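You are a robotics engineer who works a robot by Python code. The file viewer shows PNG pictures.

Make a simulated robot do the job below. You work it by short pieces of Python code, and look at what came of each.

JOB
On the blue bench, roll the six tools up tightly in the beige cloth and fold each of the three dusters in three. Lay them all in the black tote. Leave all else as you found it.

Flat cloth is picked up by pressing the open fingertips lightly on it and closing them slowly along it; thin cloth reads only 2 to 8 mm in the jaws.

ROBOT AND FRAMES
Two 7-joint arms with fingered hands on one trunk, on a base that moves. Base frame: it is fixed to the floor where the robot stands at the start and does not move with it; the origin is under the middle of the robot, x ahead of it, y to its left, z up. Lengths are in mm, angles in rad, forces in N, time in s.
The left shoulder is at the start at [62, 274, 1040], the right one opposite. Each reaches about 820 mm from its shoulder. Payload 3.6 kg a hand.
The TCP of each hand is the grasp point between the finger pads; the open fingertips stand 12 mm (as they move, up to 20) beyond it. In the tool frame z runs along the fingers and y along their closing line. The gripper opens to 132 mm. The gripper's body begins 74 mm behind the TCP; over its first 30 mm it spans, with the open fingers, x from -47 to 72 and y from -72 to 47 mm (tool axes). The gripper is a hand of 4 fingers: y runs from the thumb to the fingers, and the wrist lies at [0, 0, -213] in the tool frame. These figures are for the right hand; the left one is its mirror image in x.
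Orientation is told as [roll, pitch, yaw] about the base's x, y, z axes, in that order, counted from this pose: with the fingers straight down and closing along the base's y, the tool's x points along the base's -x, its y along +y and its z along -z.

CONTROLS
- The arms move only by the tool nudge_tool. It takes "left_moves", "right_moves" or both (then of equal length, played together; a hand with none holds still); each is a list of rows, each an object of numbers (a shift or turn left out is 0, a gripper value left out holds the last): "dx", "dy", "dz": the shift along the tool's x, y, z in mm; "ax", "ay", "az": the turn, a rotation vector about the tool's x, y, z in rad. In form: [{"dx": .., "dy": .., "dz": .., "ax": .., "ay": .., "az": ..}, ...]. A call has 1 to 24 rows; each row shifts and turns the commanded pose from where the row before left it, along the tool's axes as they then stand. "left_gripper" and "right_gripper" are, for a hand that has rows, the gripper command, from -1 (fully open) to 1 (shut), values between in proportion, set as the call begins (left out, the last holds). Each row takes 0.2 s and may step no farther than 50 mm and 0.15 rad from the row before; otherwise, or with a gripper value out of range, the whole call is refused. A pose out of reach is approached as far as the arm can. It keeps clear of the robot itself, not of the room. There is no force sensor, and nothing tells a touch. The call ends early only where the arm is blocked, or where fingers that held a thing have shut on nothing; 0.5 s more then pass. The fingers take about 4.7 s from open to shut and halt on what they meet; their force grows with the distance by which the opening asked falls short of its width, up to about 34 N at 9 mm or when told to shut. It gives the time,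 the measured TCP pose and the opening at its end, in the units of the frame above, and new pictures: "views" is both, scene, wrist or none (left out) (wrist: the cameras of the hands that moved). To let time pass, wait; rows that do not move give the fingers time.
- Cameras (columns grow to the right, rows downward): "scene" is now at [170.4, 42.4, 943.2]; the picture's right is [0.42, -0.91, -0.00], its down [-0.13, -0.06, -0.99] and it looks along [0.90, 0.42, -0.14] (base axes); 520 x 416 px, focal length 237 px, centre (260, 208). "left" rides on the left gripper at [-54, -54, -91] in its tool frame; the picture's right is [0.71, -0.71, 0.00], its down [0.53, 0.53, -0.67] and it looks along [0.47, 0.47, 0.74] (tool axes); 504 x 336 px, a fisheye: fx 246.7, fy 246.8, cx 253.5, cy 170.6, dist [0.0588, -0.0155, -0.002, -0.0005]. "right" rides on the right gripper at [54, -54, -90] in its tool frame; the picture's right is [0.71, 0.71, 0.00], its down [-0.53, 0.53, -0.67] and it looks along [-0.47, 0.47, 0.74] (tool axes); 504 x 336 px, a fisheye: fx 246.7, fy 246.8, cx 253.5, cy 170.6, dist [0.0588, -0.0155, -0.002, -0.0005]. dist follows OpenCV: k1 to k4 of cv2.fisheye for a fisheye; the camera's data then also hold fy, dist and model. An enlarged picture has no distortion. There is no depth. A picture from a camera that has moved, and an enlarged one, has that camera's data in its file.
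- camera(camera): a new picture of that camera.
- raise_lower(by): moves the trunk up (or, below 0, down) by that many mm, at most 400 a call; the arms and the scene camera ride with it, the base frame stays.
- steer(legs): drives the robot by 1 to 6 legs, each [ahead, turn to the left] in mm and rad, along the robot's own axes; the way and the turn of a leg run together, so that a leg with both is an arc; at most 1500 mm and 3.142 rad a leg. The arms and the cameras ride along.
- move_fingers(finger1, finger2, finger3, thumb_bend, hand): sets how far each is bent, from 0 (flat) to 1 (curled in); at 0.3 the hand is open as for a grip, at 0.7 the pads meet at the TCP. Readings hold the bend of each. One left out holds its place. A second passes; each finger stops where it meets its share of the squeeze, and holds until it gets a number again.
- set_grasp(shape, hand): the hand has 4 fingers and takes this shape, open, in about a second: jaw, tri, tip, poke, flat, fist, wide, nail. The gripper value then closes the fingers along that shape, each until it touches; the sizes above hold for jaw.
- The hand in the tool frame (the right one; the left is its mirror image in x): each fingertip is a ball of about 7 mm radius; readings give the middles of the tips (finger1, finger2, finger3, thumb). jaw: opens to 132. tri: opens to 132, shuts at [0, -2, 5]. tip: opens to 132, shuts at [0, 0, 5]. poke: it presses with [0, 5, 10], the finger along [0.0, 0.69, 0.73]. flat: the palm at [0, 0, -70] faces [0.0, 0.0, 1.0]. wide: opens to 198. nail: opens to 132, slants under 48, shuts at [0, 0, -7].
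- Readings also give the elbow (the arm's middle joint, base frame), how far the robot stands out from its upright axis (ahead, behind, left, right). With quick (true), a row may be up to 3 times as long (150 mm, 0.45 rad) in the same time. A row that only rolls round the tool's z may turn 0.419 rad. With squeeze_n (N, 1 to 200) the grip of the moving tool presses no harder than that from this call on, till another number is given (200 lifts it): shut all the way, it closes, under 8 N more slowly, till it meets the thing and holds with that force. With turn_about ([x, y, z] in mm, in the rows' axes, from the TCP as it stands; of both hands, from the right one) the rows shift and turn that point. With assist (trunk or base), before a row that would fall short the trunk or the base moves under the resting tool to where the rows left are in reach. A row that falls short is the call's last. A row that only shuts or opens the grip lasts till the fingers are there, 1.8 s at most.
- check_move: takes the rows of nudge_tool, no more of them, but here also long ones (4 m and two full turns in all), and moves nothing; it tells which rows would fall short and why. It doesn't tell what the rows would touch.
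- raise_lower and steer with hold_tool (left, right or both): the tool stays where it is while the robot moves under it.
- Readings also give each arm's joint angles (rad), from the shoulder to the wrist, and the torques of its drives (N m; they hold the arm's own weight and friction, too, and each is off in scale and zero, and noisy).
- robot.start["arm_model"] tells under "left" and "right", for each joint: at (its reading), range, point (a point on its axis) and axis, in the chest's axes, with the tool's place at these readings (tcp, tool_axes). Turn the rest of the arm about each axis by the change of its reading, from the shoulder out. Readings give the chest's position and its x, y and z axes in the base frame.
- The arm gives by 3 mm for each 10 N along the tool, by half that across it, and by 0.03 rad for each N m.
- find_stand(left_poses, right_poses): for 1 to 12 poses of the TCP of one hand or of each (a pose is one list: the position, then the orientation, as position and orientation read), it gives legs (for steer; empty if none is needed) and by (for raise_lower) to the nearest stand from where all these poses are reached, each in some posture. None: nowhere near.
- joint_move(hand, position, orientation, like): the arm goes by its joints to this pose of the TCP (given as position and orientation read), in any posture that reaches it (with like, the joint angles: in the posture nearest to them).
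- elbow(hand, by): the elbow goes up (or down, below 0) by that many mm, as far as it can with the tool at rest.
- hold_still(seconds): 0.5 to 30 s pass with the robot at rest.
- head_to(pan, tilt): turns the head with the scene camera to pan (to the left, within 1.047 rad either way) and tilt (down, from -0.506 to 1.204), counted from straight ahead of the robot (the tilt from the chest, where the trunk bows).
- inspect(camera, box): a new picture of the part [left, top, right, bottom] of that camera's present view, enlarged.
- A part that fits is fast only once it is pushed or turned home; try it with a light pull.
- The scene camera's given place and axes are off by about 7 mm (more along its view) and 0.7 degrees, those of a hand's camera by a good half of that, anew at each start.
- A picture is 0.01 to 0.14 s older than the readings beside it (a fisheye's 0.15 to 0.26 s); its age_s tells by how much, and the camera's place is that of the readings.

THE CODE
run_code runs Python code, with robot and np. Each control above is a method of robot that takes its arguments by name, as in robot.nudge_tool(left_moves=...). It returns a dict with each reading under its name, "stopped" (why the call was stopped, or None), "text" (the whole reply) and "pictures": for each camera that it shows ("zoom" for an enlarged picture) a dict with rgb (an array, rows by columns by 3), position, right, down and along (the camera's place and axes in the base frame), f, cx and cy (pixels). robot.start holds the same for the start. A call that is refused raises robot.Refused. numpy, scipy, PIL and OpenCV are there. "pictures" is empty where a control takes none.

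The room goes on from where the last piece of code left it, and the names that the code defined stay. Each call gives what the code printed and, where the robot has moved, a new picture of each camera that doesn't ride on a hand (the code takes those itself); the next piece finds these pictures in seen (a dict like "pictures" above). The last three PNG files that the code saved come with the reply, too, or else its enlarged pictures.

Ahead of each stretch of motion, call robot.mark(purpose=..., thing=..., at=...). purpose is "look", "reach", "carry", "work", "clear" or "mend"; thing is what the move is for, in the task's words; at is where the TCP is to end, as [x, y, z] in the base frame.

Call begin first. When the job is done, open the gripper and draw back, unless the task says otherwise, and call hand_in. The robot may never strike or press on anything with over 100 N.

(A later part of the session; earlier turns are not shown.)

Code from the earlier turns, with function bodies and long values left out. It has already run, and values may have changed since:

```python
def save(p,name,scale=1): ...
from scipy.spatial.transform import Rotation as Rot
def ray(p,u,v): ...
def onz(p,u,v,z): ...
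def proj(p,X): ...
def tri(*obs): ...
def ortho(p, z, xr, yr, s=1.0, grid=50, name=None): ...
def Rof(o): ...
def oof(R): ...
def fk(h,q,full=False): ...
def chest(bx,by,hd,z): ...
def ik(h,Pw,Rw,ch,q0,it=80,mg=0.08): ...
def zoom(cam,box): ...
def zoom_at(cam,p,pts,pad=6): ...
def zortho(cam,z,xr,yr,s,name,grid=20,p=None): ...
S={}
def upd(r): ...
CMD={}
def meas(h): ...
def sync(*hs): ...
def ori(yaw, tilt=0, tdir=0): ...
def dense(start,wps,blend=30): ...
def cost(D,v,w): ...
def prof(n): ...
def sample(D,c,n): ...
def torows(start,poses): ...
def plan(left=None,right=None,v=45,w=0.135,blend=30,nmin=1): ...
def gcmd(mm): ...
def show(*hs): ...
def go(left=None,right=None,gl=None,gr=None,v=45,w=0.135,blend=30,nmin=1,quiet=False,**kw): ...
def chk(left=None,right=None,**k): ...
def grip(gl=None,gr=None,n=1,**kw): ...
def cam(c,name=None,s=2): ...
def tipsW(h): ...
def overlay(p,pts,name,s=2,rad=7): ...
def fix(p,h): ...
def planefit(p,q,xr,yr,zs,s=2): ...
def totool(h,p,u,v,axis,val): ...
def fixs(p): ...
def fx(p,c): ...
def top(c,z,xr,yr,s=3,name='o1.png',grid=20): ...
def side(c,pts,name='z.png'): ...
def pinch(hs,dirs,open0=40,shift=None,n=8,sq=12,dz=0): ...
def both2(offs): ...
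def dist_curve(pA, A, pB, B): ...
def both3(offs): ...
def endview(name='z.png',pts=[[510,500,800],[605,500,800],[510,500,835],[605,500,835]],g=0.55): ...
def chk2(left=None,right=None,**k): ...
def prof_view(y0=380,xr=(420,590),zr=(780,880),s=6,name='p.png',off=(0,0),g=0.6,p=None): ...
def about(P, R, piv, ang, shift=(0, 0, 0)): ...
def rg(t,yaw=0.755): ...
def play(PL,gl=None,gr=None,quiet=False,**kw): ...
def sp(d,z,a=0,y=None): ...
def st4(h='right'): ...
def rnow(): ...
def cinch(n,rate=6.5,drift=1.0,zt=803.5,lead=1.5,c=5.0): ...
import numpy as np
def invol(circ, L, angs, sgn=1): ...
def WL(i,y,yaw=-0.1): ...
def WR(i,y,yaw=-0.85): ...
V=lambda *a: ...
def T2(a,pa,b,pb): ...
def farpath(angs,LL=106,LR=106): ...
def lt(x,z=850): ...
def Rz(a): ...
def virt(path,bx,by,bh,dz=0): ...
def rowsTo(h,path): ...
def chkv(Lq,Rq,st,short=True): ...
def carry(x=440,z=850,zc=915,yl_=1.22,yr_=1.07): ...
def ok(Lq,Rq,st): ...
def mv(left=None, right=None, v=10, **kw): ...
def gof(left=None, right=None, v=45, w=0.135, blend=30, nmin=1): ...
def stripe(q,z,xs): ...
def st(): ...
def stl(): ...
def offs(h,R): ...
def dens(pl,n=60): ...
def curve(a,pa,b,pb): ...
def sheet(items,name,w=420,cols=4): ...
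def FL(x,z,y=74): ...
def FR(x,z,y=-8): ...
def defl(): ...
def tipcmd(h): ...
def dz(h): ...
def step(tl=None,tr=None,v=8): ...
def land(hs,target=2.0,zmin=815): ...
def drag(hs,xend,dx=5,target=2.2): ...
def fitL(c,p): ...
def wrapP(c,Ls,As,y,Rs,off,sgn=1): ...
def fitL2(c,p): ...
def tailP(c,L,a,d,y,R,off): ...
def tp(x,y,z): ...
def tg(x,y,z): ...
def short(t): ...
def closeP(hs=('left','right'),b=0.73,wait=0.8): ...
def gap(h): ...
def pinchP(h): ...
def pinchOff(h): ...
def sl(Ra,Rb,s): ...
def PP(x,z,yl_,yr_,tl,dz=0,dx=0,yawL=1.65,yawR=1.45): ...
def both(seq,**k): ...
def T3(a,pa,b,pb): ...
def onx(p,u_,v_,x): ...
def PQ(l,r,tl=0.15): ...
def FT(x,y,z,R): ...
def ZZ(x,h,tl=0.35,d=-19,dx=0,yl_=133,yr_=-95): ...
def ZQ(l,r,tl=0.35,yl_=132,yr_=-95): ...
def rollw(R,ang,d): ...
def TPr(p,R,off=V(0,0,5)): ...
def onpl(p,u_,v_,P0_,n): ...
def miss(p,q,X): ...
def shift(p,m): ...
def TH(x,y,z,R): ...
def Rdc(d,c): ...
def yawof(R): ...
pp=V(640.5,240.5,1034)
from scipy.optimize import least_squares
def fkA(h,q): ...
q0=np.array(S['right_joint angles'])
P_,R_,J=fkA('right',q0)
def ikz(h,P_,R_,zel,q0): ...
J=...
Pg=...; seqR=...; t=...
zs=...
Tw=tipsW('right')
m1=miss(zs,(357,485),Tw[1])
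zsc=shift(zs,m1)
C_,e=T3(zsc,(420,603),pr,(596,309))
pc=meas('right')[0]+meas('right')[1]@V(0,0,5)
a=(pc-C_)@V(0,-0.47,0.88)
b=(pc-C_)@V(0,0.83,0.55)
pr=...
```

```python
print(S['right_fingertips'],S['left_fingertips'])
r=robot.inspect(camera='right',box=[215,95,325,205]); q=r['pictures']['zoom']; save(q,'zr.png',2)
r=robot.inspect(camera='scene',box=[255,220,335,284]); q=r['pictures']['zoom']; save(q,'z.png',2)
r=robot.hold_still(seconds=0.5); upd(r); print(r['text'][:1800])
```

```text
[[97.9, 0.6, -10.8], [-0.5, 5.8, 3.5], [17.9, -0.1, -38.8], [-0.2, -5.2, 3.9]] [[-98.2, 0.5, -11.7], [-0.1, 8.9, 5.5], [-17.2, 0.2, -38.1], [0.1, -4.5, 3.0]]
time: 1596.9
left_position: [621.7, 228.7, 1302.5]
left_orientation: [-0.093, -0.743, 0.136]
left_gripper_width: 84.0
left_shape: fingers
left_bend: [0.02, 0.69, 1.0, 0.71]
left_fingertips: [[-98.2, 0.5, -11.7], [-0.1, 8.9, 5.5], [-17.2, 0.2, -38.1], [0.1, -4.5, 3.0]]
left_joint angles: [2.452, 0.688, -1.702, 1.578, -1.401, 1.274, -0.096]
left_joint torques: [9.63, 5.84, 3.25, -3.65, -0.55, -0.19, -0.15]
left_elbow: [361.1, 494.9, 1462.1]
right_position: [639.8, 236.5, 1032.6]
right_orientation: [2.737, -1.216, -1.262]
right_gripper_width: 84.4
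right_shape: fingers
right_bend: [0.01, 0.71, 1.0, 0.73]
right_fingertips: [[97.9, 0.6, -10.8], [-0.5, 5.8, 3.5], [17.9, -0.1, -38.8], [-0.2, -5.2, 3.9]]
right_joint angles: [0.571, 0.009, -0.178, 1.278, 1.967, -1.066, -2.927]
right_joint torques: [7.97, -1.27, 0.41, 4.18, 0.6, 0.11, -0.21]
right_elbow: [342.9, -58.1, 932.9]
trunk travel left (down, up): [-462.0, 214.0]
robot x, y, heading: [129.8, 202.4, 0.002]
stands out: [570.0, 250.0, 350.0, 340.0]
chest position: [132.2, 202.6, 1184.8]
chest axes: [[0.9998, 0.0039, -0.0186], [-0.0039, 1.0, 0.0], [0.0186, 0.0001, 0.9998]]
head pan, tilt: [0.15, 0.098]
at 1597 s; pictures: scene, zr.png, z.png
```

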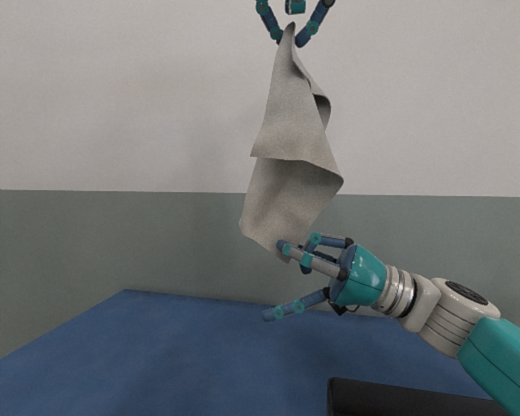

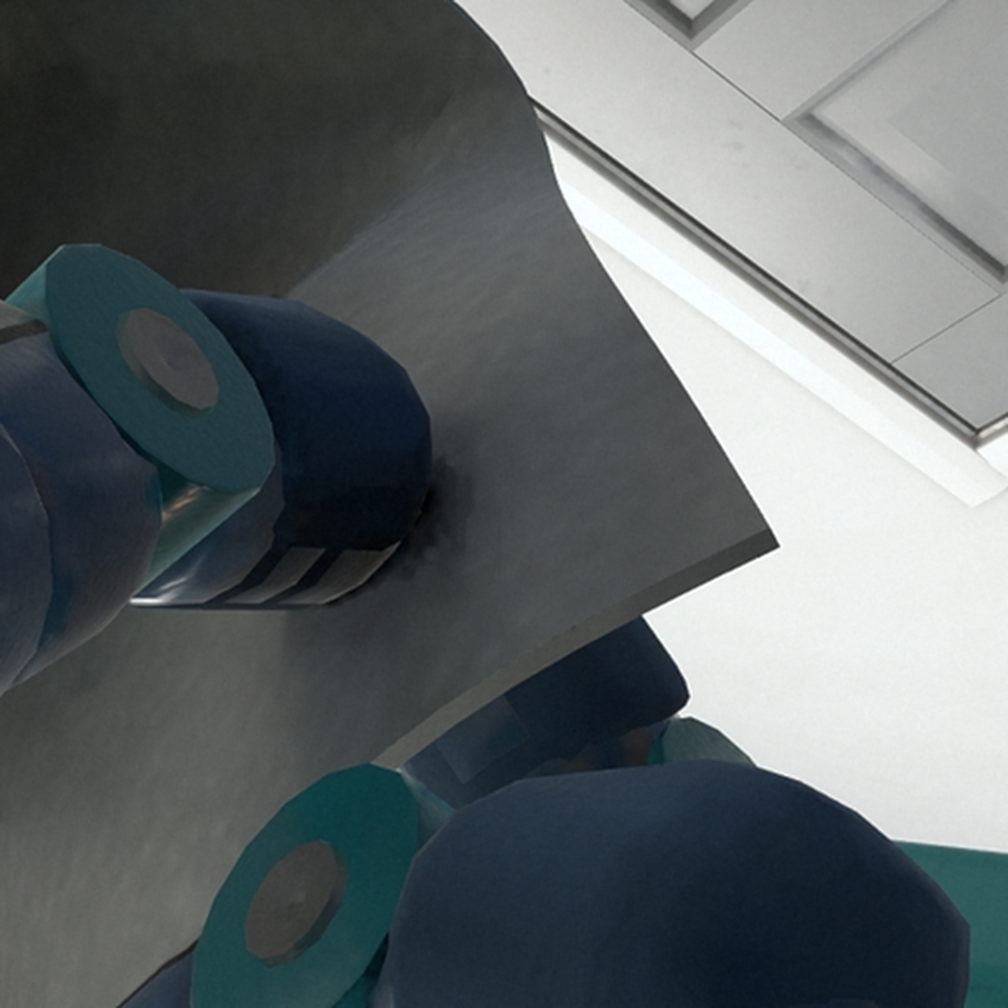

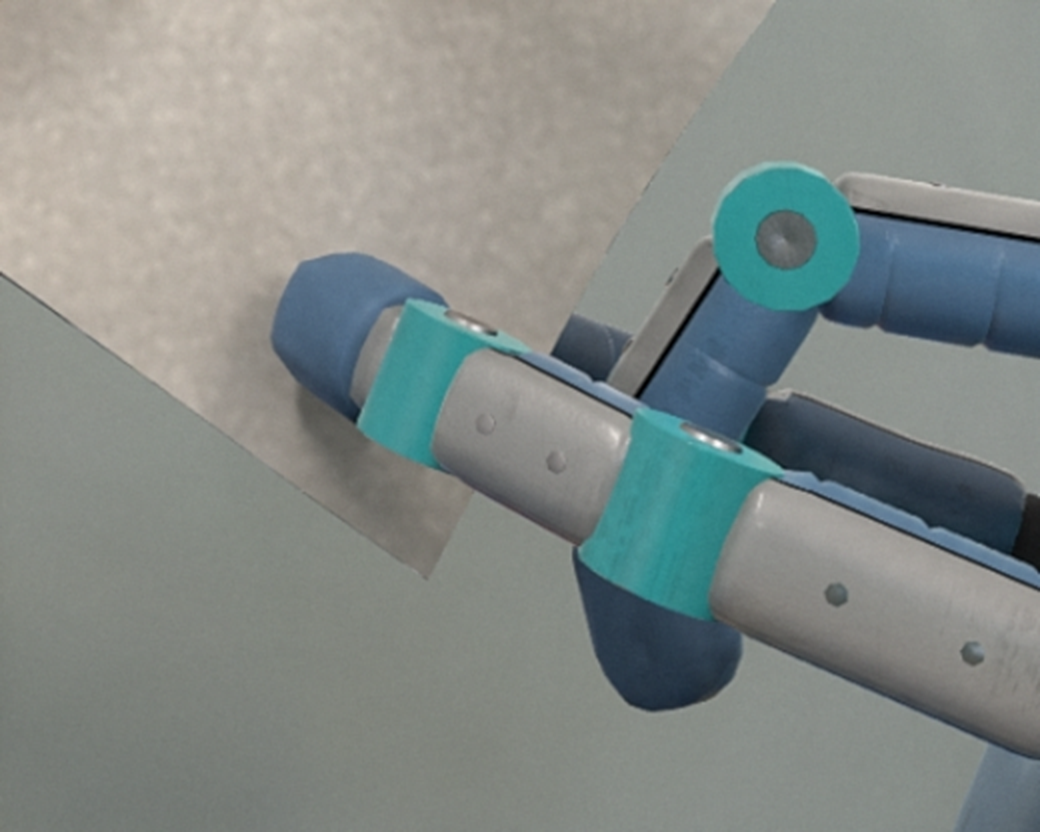

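```python
offL=pinchOff('left'); offR=pinchOff('right'); print(offL,offR)
RL0=CMD['left'][1]; RL3=ori(1.15,0.8,-1.1); RR0=CMD['right'][1]; RR3=ori(1.5,0.55,0.5)
Lp=[V(630,330,1280),V(622,410,1200),V(590,405,1110)]; Rp=[V(628,215,1070),V(598,195,1145),V(562,190,1220)]
seqL=[];seqR=[]
for i,s_ in enumerate((0.35,0.72,1.0)):
    Ra=sl(RL0,RL3,s_); Rb=sl(RR0,RR3,s_)
    seqL.append((Lp[i]-Ra@offL,Ra)); seqR.append((Rp[i]-Rb@offR,Rb)); print(np.linalg.norm(Lp[i]-Rp[i]).round())
PL_=plan(seqL,seqR,32,0.11,50,1)
print([int(np.linalg.norm(a[0]+a[1]@offL-b[0]-b[1]@offR)) for a,b in zip(PL_['left'],PL_['right'])])
t=chk2(seqL,seqR,v=32,w=0.11,blend=50); print(t)
if t.startswith('every'):
    robot.mark(purpose='work',thing='white duster',at=[562,190,1220])
    gof(seqL,seqR,v=32,w=0.11,blend=50)
    st(); stl(); print(gap('left'),gap('right'))
    ps=fx(cam('scene','s.png'),'scene'); pr=fx(cam('right','r.png'),'right')
```

```text
[0.   2.2  4.25] [-0.35  0.3   3.7 ]
239.0
223.0
243.0
[258, 250, 243, 238, 232, 226, 221, 216, 211, 210, 210, 211, 214, 218, 226, 236, 243]
every row is in reach
cmd [ 560.6  188.7 1223.2] err [2.4 1.5 0.4] [0.01, 0.71, 1.0, 0.73] [[559.0, 192.0, 1218.0], [569.0, 191.0, 1223.0]]
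L cmd [ 590.4  407.3 1114.2] err [1.  0.5 2.5] [0.02, 0.69, 1.0, 0.71] [[586.0, 406.0, 1108.0], [596.0, 405.0, 1117.0]]
13.6 11.0
at 1603 s; pictures: scene, s.png, r.png
```

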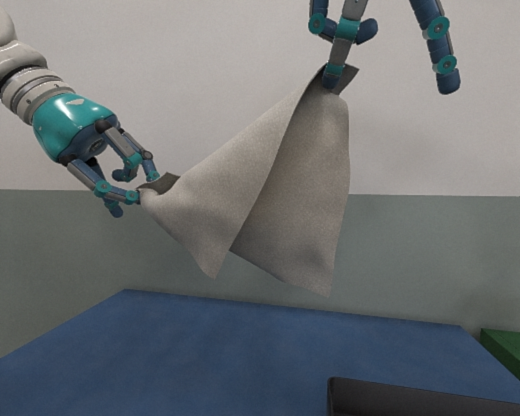

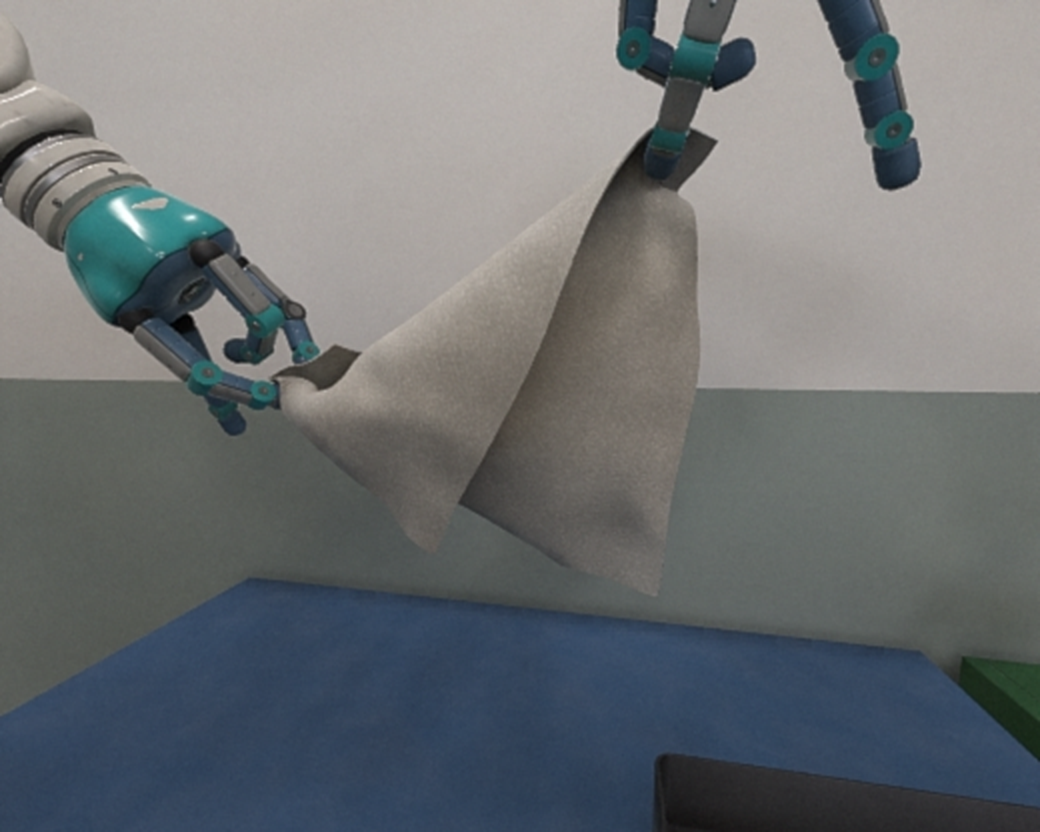

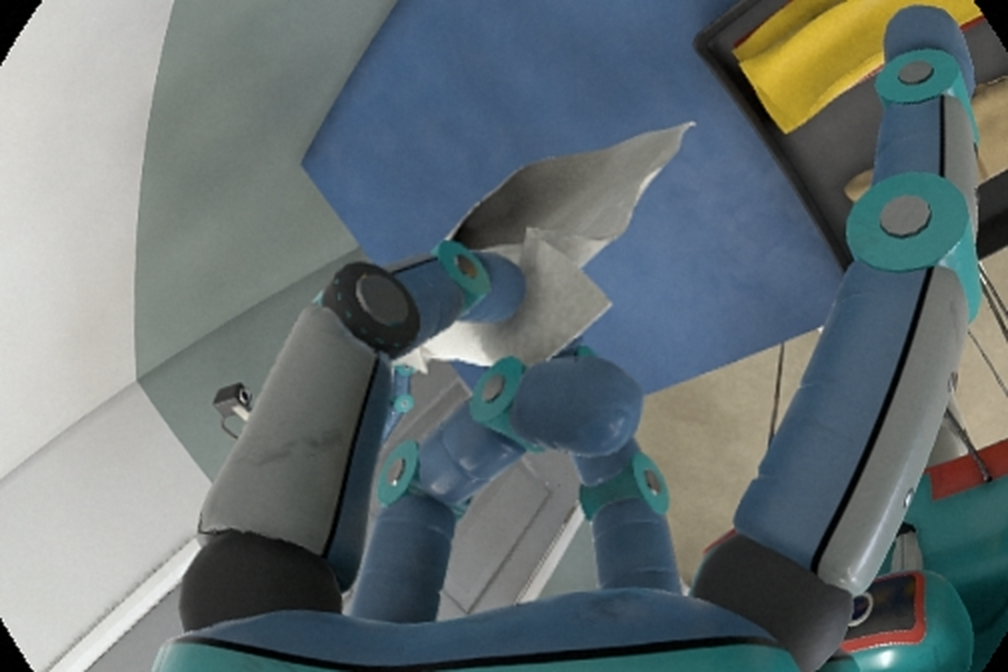

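```python
robot.mark(purpose='clear',thing='white duster',at=[590,407,1114])
upd(robot.move_fingers(finger2=0.6,thumb_bend=0.57,hand='left'))
upd(robot.hold_still(seconds=2.5))
print(gap('left'),gap('right'))
ps=fx(cam('scene','s.png'),'scene'); pl=fx(cam('left','l.png'),'left'); pr=fx(cam('right','r.png'),'right')
```

```text
53.0 11.0
at 1610 s; pictures: scene, s.png, l.png, r.png
```

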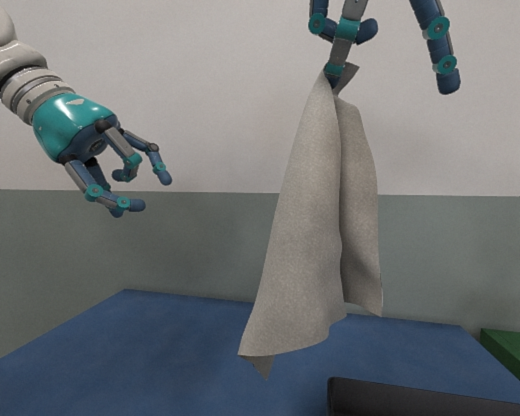

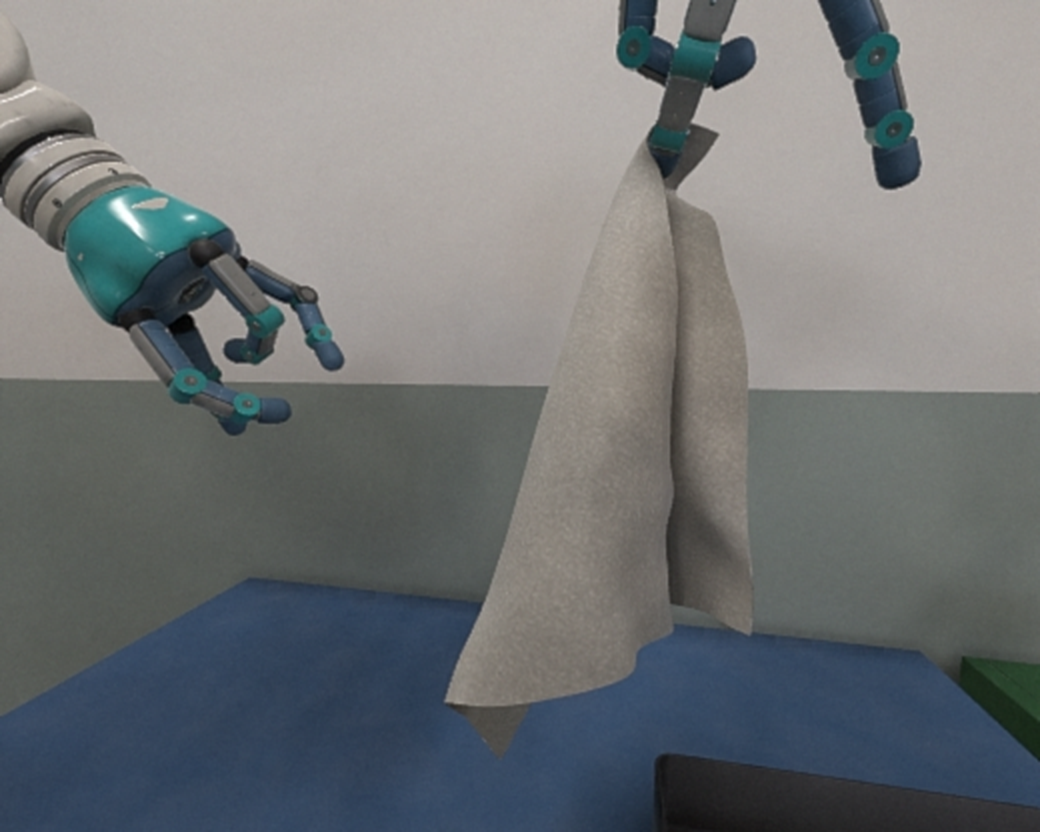

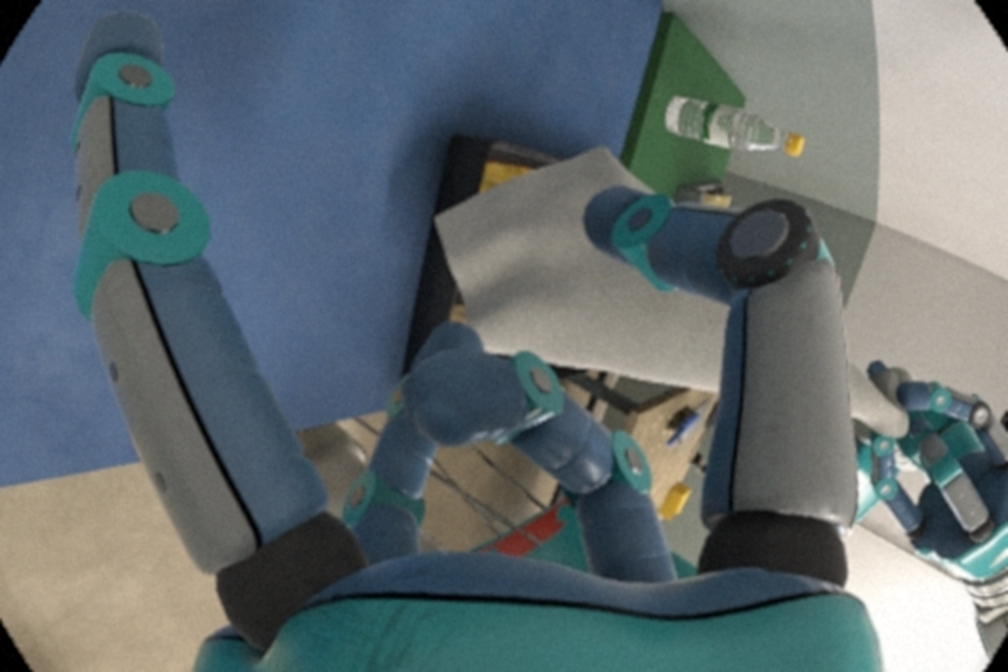

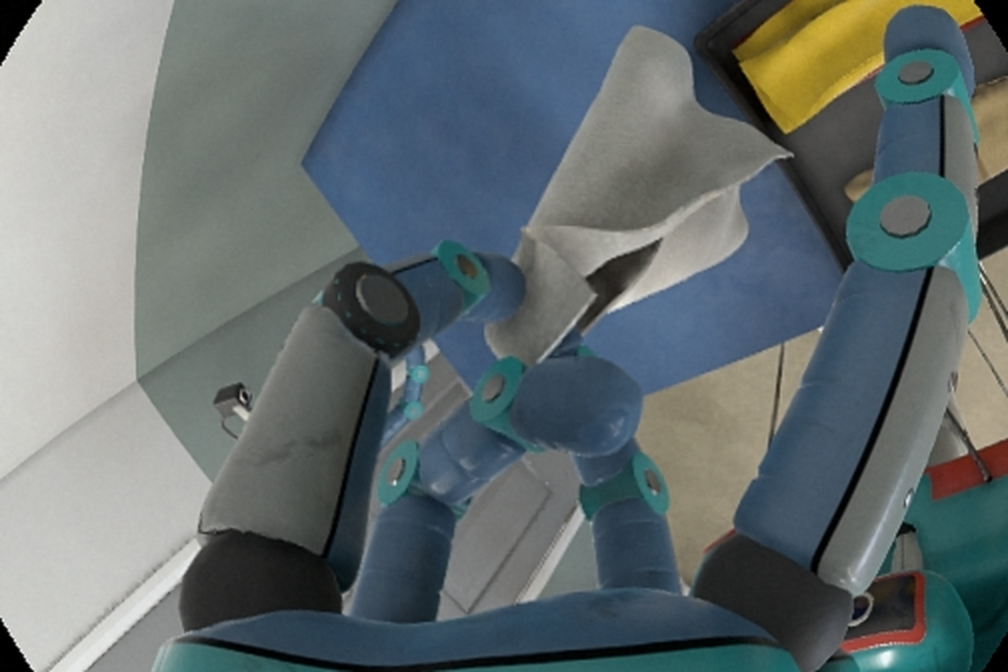

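```python
r=robot.inspect(camera='scene',box=[225,250,400,390]); q=r['pictures']['zoom']; save(q,'z.png',2); zs=fx(q,'scene')
r=robot.inspect(camera='scene',box=[280,50,400,190]); q=r['pictures']['zoom']; save(q,'z2.png',2); zs2=fx(q,'scene')
r=robot.inspect(camera='right',box=[235,10,410,185]); q=r['pictures']['zoom']; save(q,'zr.png',2); zr=fx(q,'right')
```

```text
at 1612 s; pictures: z.png, z2.png, zr.png
```

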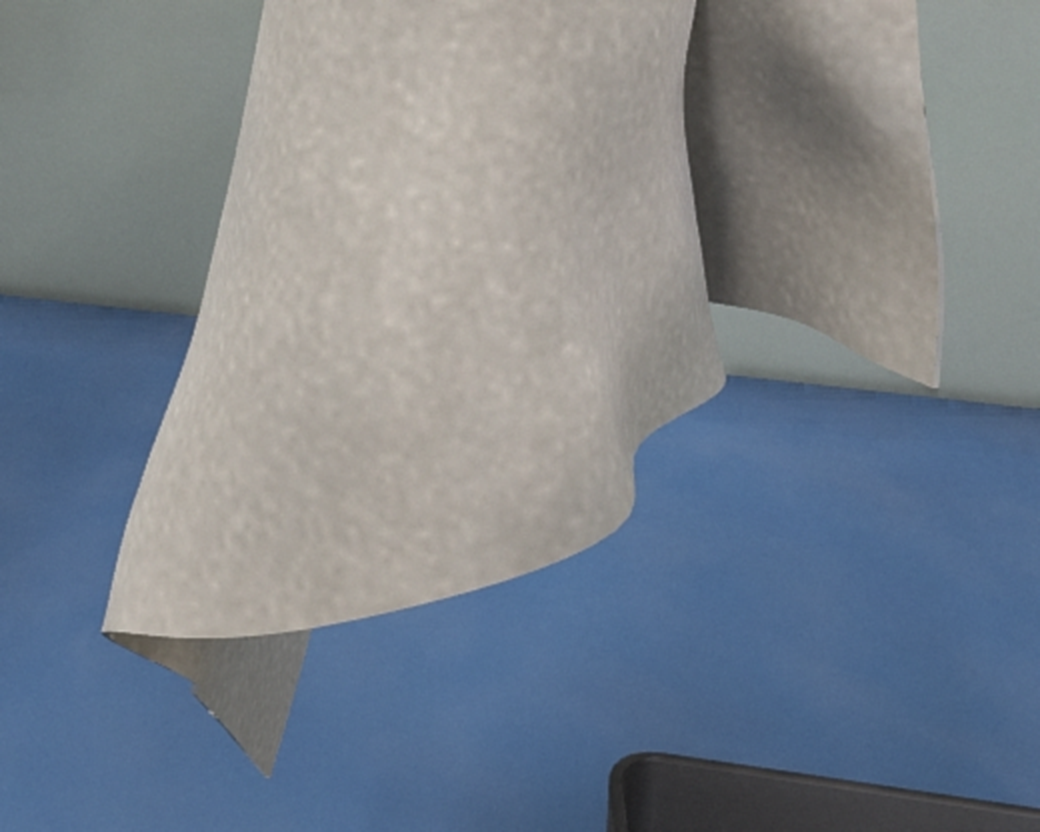

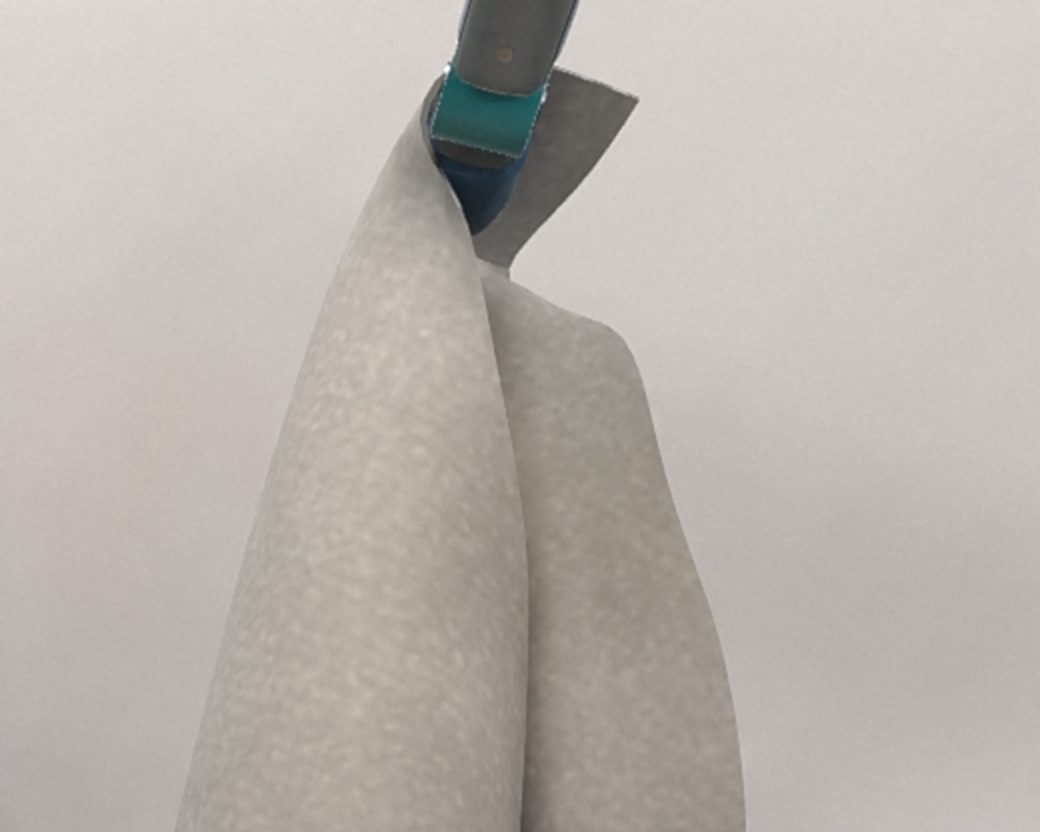

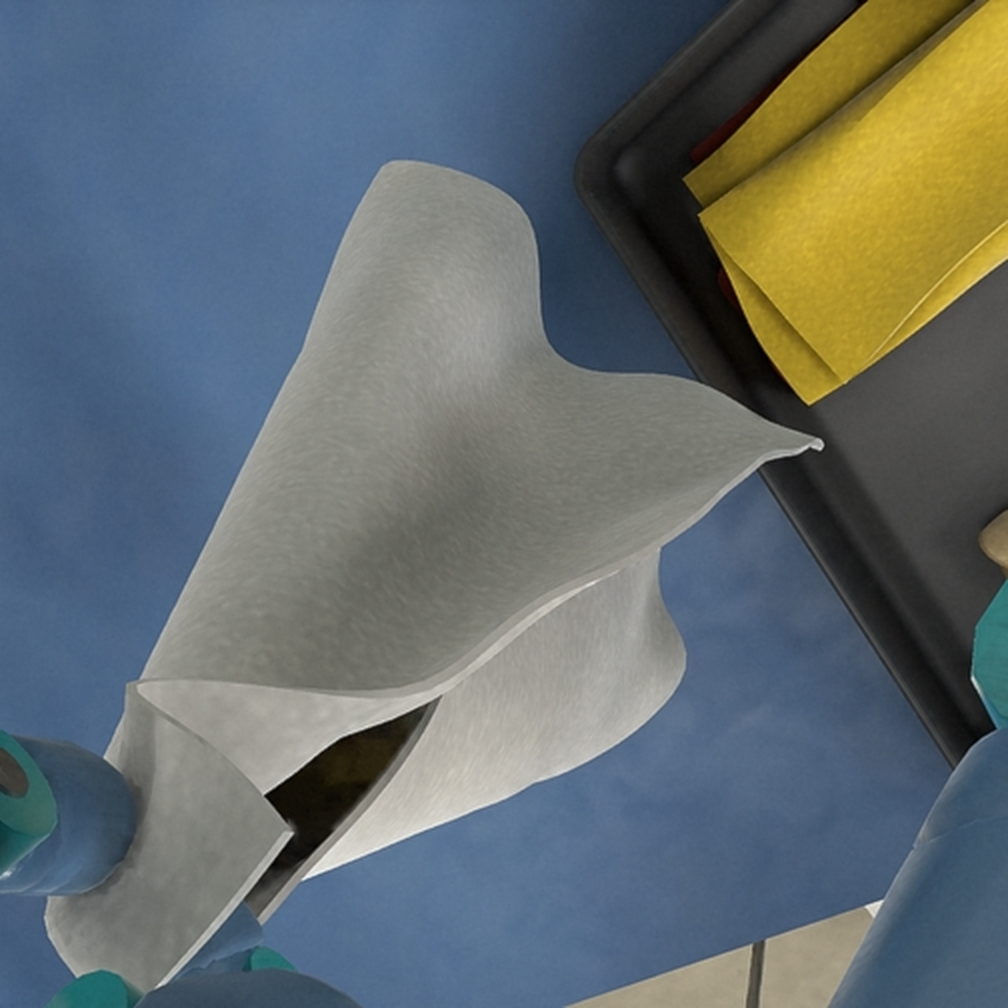

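```python
offR=pinchOff('right')
for o in [(0.0,0.25,-2.6),(0.0,0.15,-2.6),(0.0,0.0,0),(0.1,0.15,0)]:
    Rb=ori(*o); seqR=[(V(560,190,1222)-Rb@offR,Rb)]
    t=chk2(None,seqR,v=30,w=0.1); print(o,t[:160])
    if t.startswith('every'): break
if t.startswith('every'):
    robot.mark(purpose='work',thing='white duster',at=[560,190,1222])
    gof(None,seqR,v=30,w=0.1)
    upd(robot.hold_still(seconds=1.5))
    st(); print(gap('right'))
    ps=fx(cam('scene','s.png'),'scene'); pl=fx(cam('left','l.png'),'left'); pr=fx(cam('right','r.png'),'right')
```

```text
(0.0, 0.25, -2.6) every row is in reach
cmd [ 560.4  190.2 1225.7] err [2.4 1.5 0.8] [0.01, 0.71, 1.0, 0.73] [[563.0, 197.0, 1222.0], [562.0, 186.0, 1223.0]]
11.0
at 1619 s; pictures: scene, s.png, l.png, r.png
```

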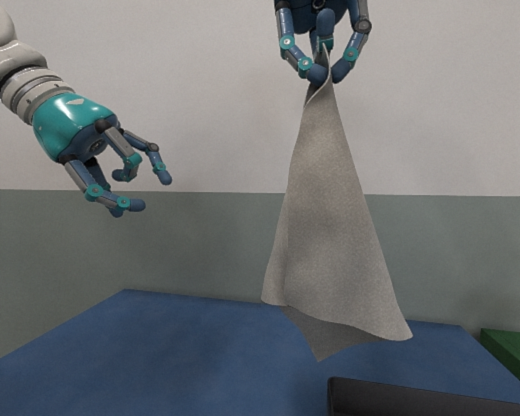

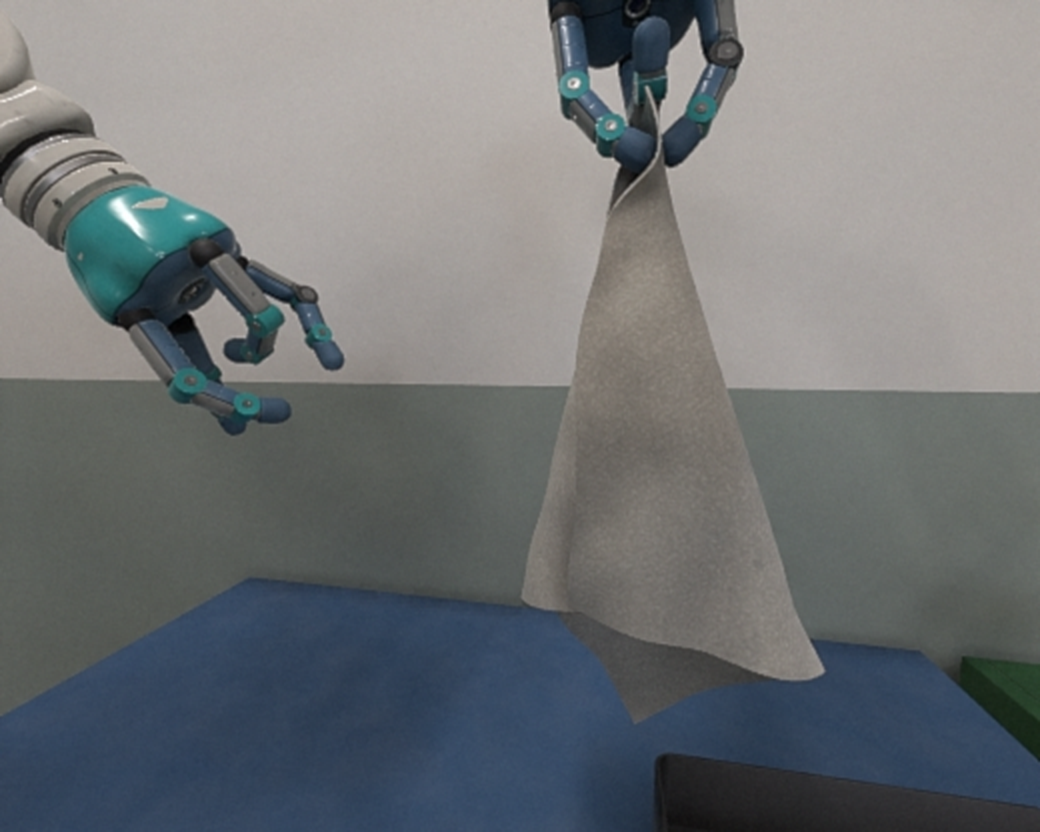

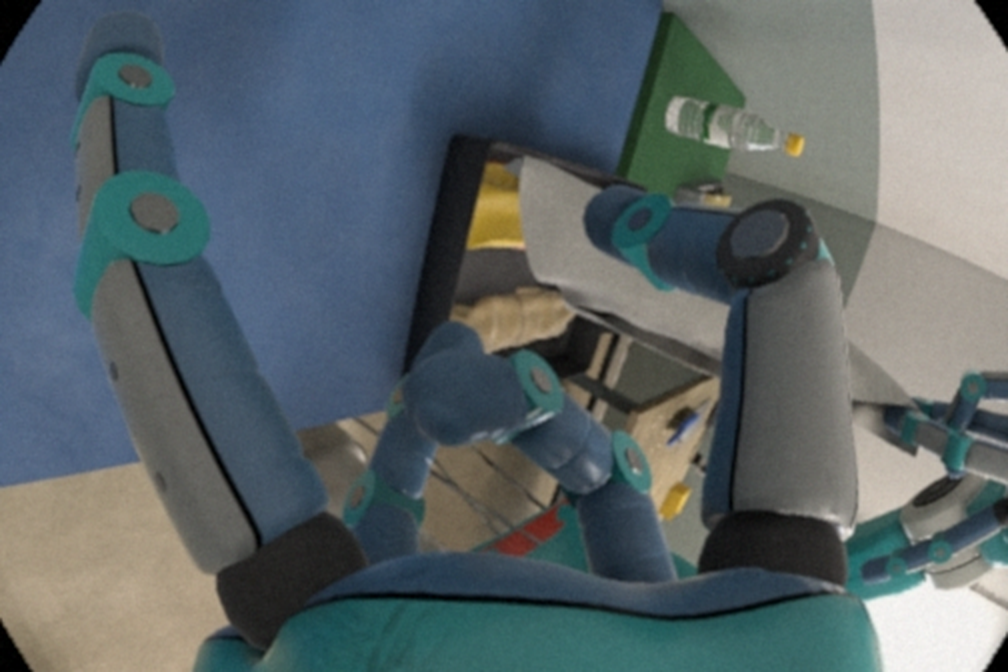

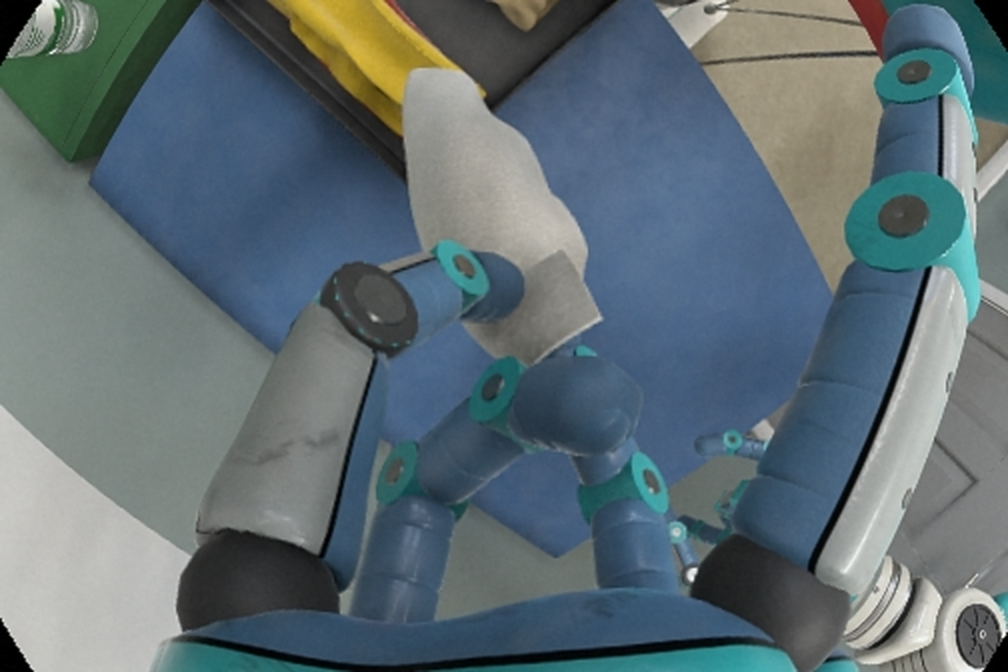

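```python
r=robot.inspect(camera='left',box=[245,65,375,195]); q=r['pictures']['zoom']; save(q,'zl.png',2); zl=fx(q,'left')
r=robot.inspect(camera='scene',box=[245,235,425,375]); q=r['pictures']['zoom']; save(q,'z.png',2); zs=fx(q,'scene')
r=robot.inspect(camera='scene',box=[260,35,400,175]); q=r['pictures']['zoom']; save(q,'z2.png',2); zs2=fx(q,'scene')
```

```text
at 1619 s; pictures: zl.png, z.png, z2.png
```

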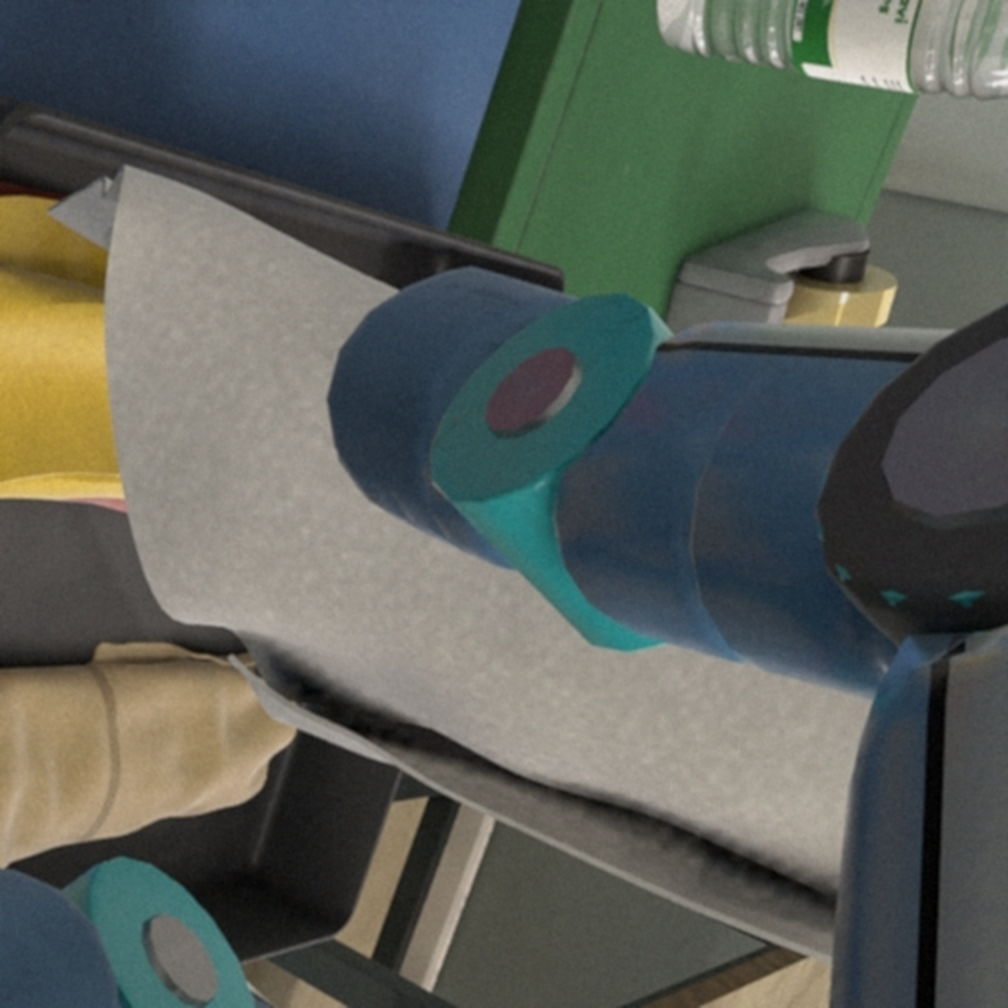

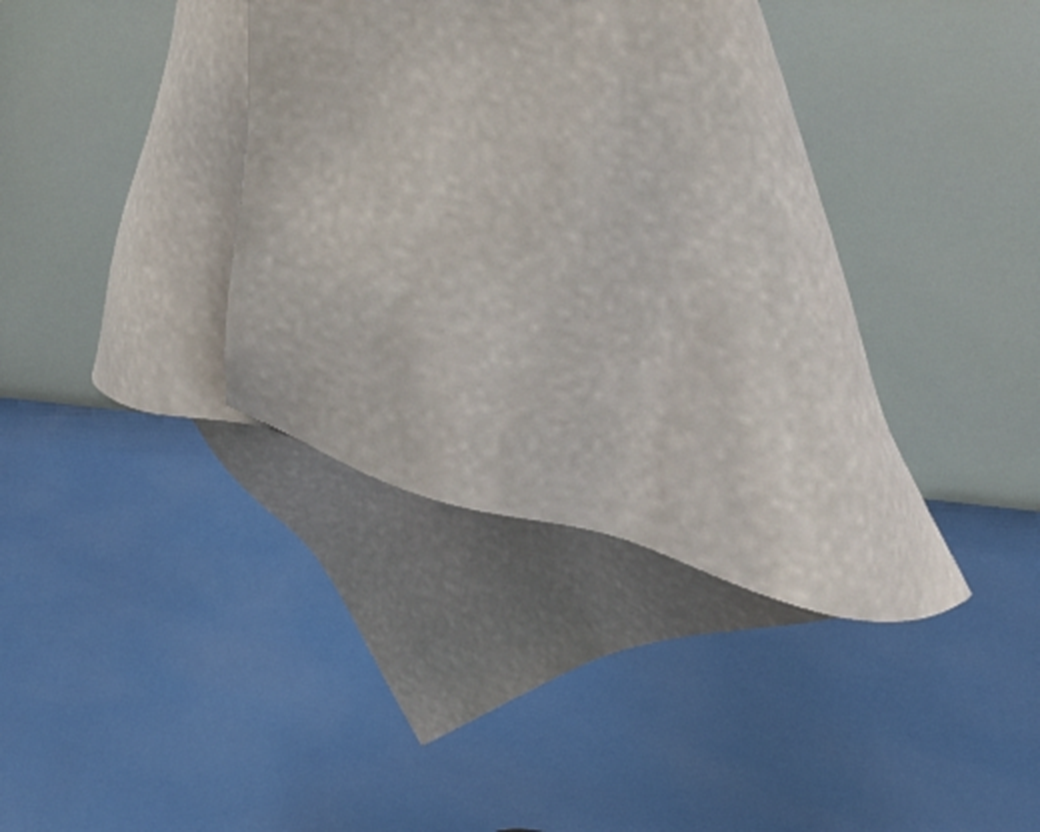

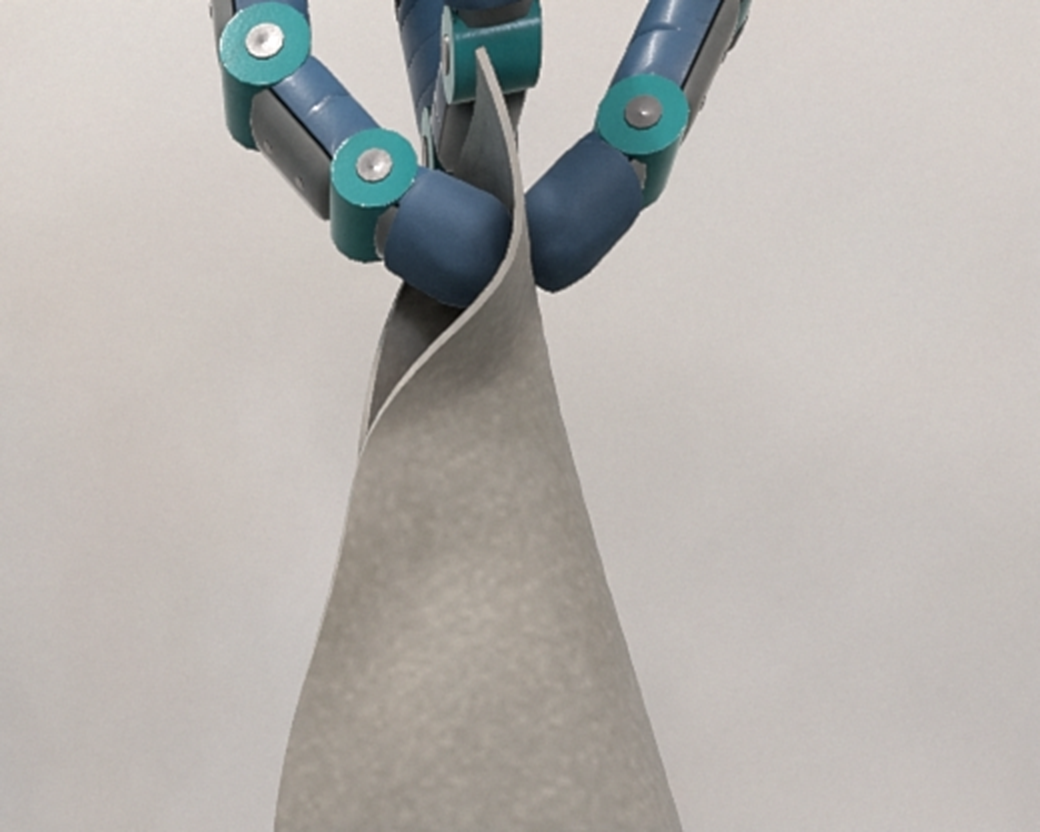

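```python
Tw=tipsW('right')
m1=miss(zs2,(462,250),Tw[1]); m2=miss(zs2,(567,240),Tw[3]); print(m1.round(1),m2.round(1))
zsc=shift(zs,(m1+m2)/2+V(0,0,0))
print('D',T2(zsc,(227,403),zl,(230,657)))
print('A',T2(zsc,(422,745),zl,(50,208)))
print('CD'); curve(zsc,[(226,350),(234,250),(246,130),(248,10)],zl,[(230,657),(275,715),(400,768),(520,822),(680,892),(835,958)])
print('lobe'); curve(zsc,[(94,378),(105,397),(130,408),(170,416),(220,420),(258,423)],zl,[(125,166),(108,280),(110,400),(135,540),(165,608),(200,620),(236,632),(270,680)])
pr=fx(cam('right'),'right')
for nm,px in [('tip',(603,318)),('CD',(565,250)),('CB',(530,365))]:
    P_,R_=meas('right'); X=onpl(pr,px[0]/2,px[1]/2,P_,R_[:,1]); print(nm,(R_.T@(X-P_)).round(1))
```

```text
[ 2.4  0.5 -5.5] [ 2.9  6.6 -4.6]
D (array([539. , 228.8, 999.8]), [6.3, 6.3])
A (array([607.7, 186.1, 886.9]), [7.3, 7.3])
CD
(226, 350) [ 541.8  231.3 1005.1] [2.9, 2.9] [230. 657.]
(234, 250) [ 536.9  231.6 1023. ] [0.0, 0.0] [279. 717.]
(246, 130) [ 537.2  229.9 1044.2] [0.2, 0.2] [375. 757.]
(248, 10) [ 537.5  229.6 1065.6] [0.2, 0.2] [478. 803.]
lobe
(94, 378) [567.5 256.7 987.6] [5.9, 5.9] [127. 497.]
(105, 397) [561.7 253.4 987.3] [6.4, 6.4] [132. 526.]
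(130, 408) [562.4 249.1 984.3] [5.5, 5.5] [131. 519.]
(170, 416) [567. 243. 979.] [3.4, 3.4] [126. 489.]
(220, 420) [582.1 235.9 968.1] [0.2, 0.2] [110. 402.]
(258, 423) [546.9 227.3 986.5] [0.0, 0.0] [162. 602.]
tip [ 23.5   0.  -22.7]
CD [17.8  0.   7.6]
CB [  5.    0.  -21.7]
at 1619 s; pictures: none, as the robot has not moved
```

```python
zsc=shift(zs,V(1.6,5.5,1.0))
print('D',T2(zsc,(227,403),zl,(230,657)),'A',T2(zsc,(422,745),zl,(50,208)))
curve(zsc,[(226,350),(234,250),(246,130)],zl,[(230,657),(275,715),(400,768),(520,822),(680,892),(835,958)])
RL=ori(2.14,1.35,-1.0)
th=np.array(S['left_fingertips'][3]); print(th)
RL0=CMD['left'][1]
seqL=[TH(562,350,1040,sl(RL0,RL,0.75)),TH(548,272,1015,RL)]
t=chk2(seqL,None,v=40); print(t, chk2(seqL+[TH(547,205,1013,RL)],None)[:100])
if t.startswith('every'):
    robot.mark(purpose='reach',thing='white duster corner',at=[530,200,1013])
    gof(seqL,None,v=40); stl()
    ps=fx(cam('scene'),'scene'); pl=fx(cam('left','l.png'),'left')
    r=robot.inspect(camera='scene',box=[150,215,340,365]); q=r['pictures']['zoom']; save(q,'z.png',2); zs=fx(q,'scene')
```

```text
D (array([ 540.7,  231.7, 1003.2]), [5.0, 5.0]) A (array([608.3, 188.5, 890.5]), [6.2, 6.2])
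(226, 350) [ 543.5  234.2 1008.6] [1.5, 1.5] [230. 657.]
(234, 250) [ 537.8  233.7 1028.2] [0.2, 0.2] [295. 724.]
(246, 130) [ 537.9  231.7 1050. ] [0.1, 0.1] [399. 767.]
[  0.  -29.5   5. ]
every row is in reach every row is in reach
L cmd [ 519.3  258.7 1013.6] err [1.1 0.6 2.2] [0.02, 0.6, 1.0, 0.56] [[503.0, 243.0, 1015.0], [548.0, 271.0, 1015.0]]
at 1621 s; pictures: scene, l.png, z.png
```

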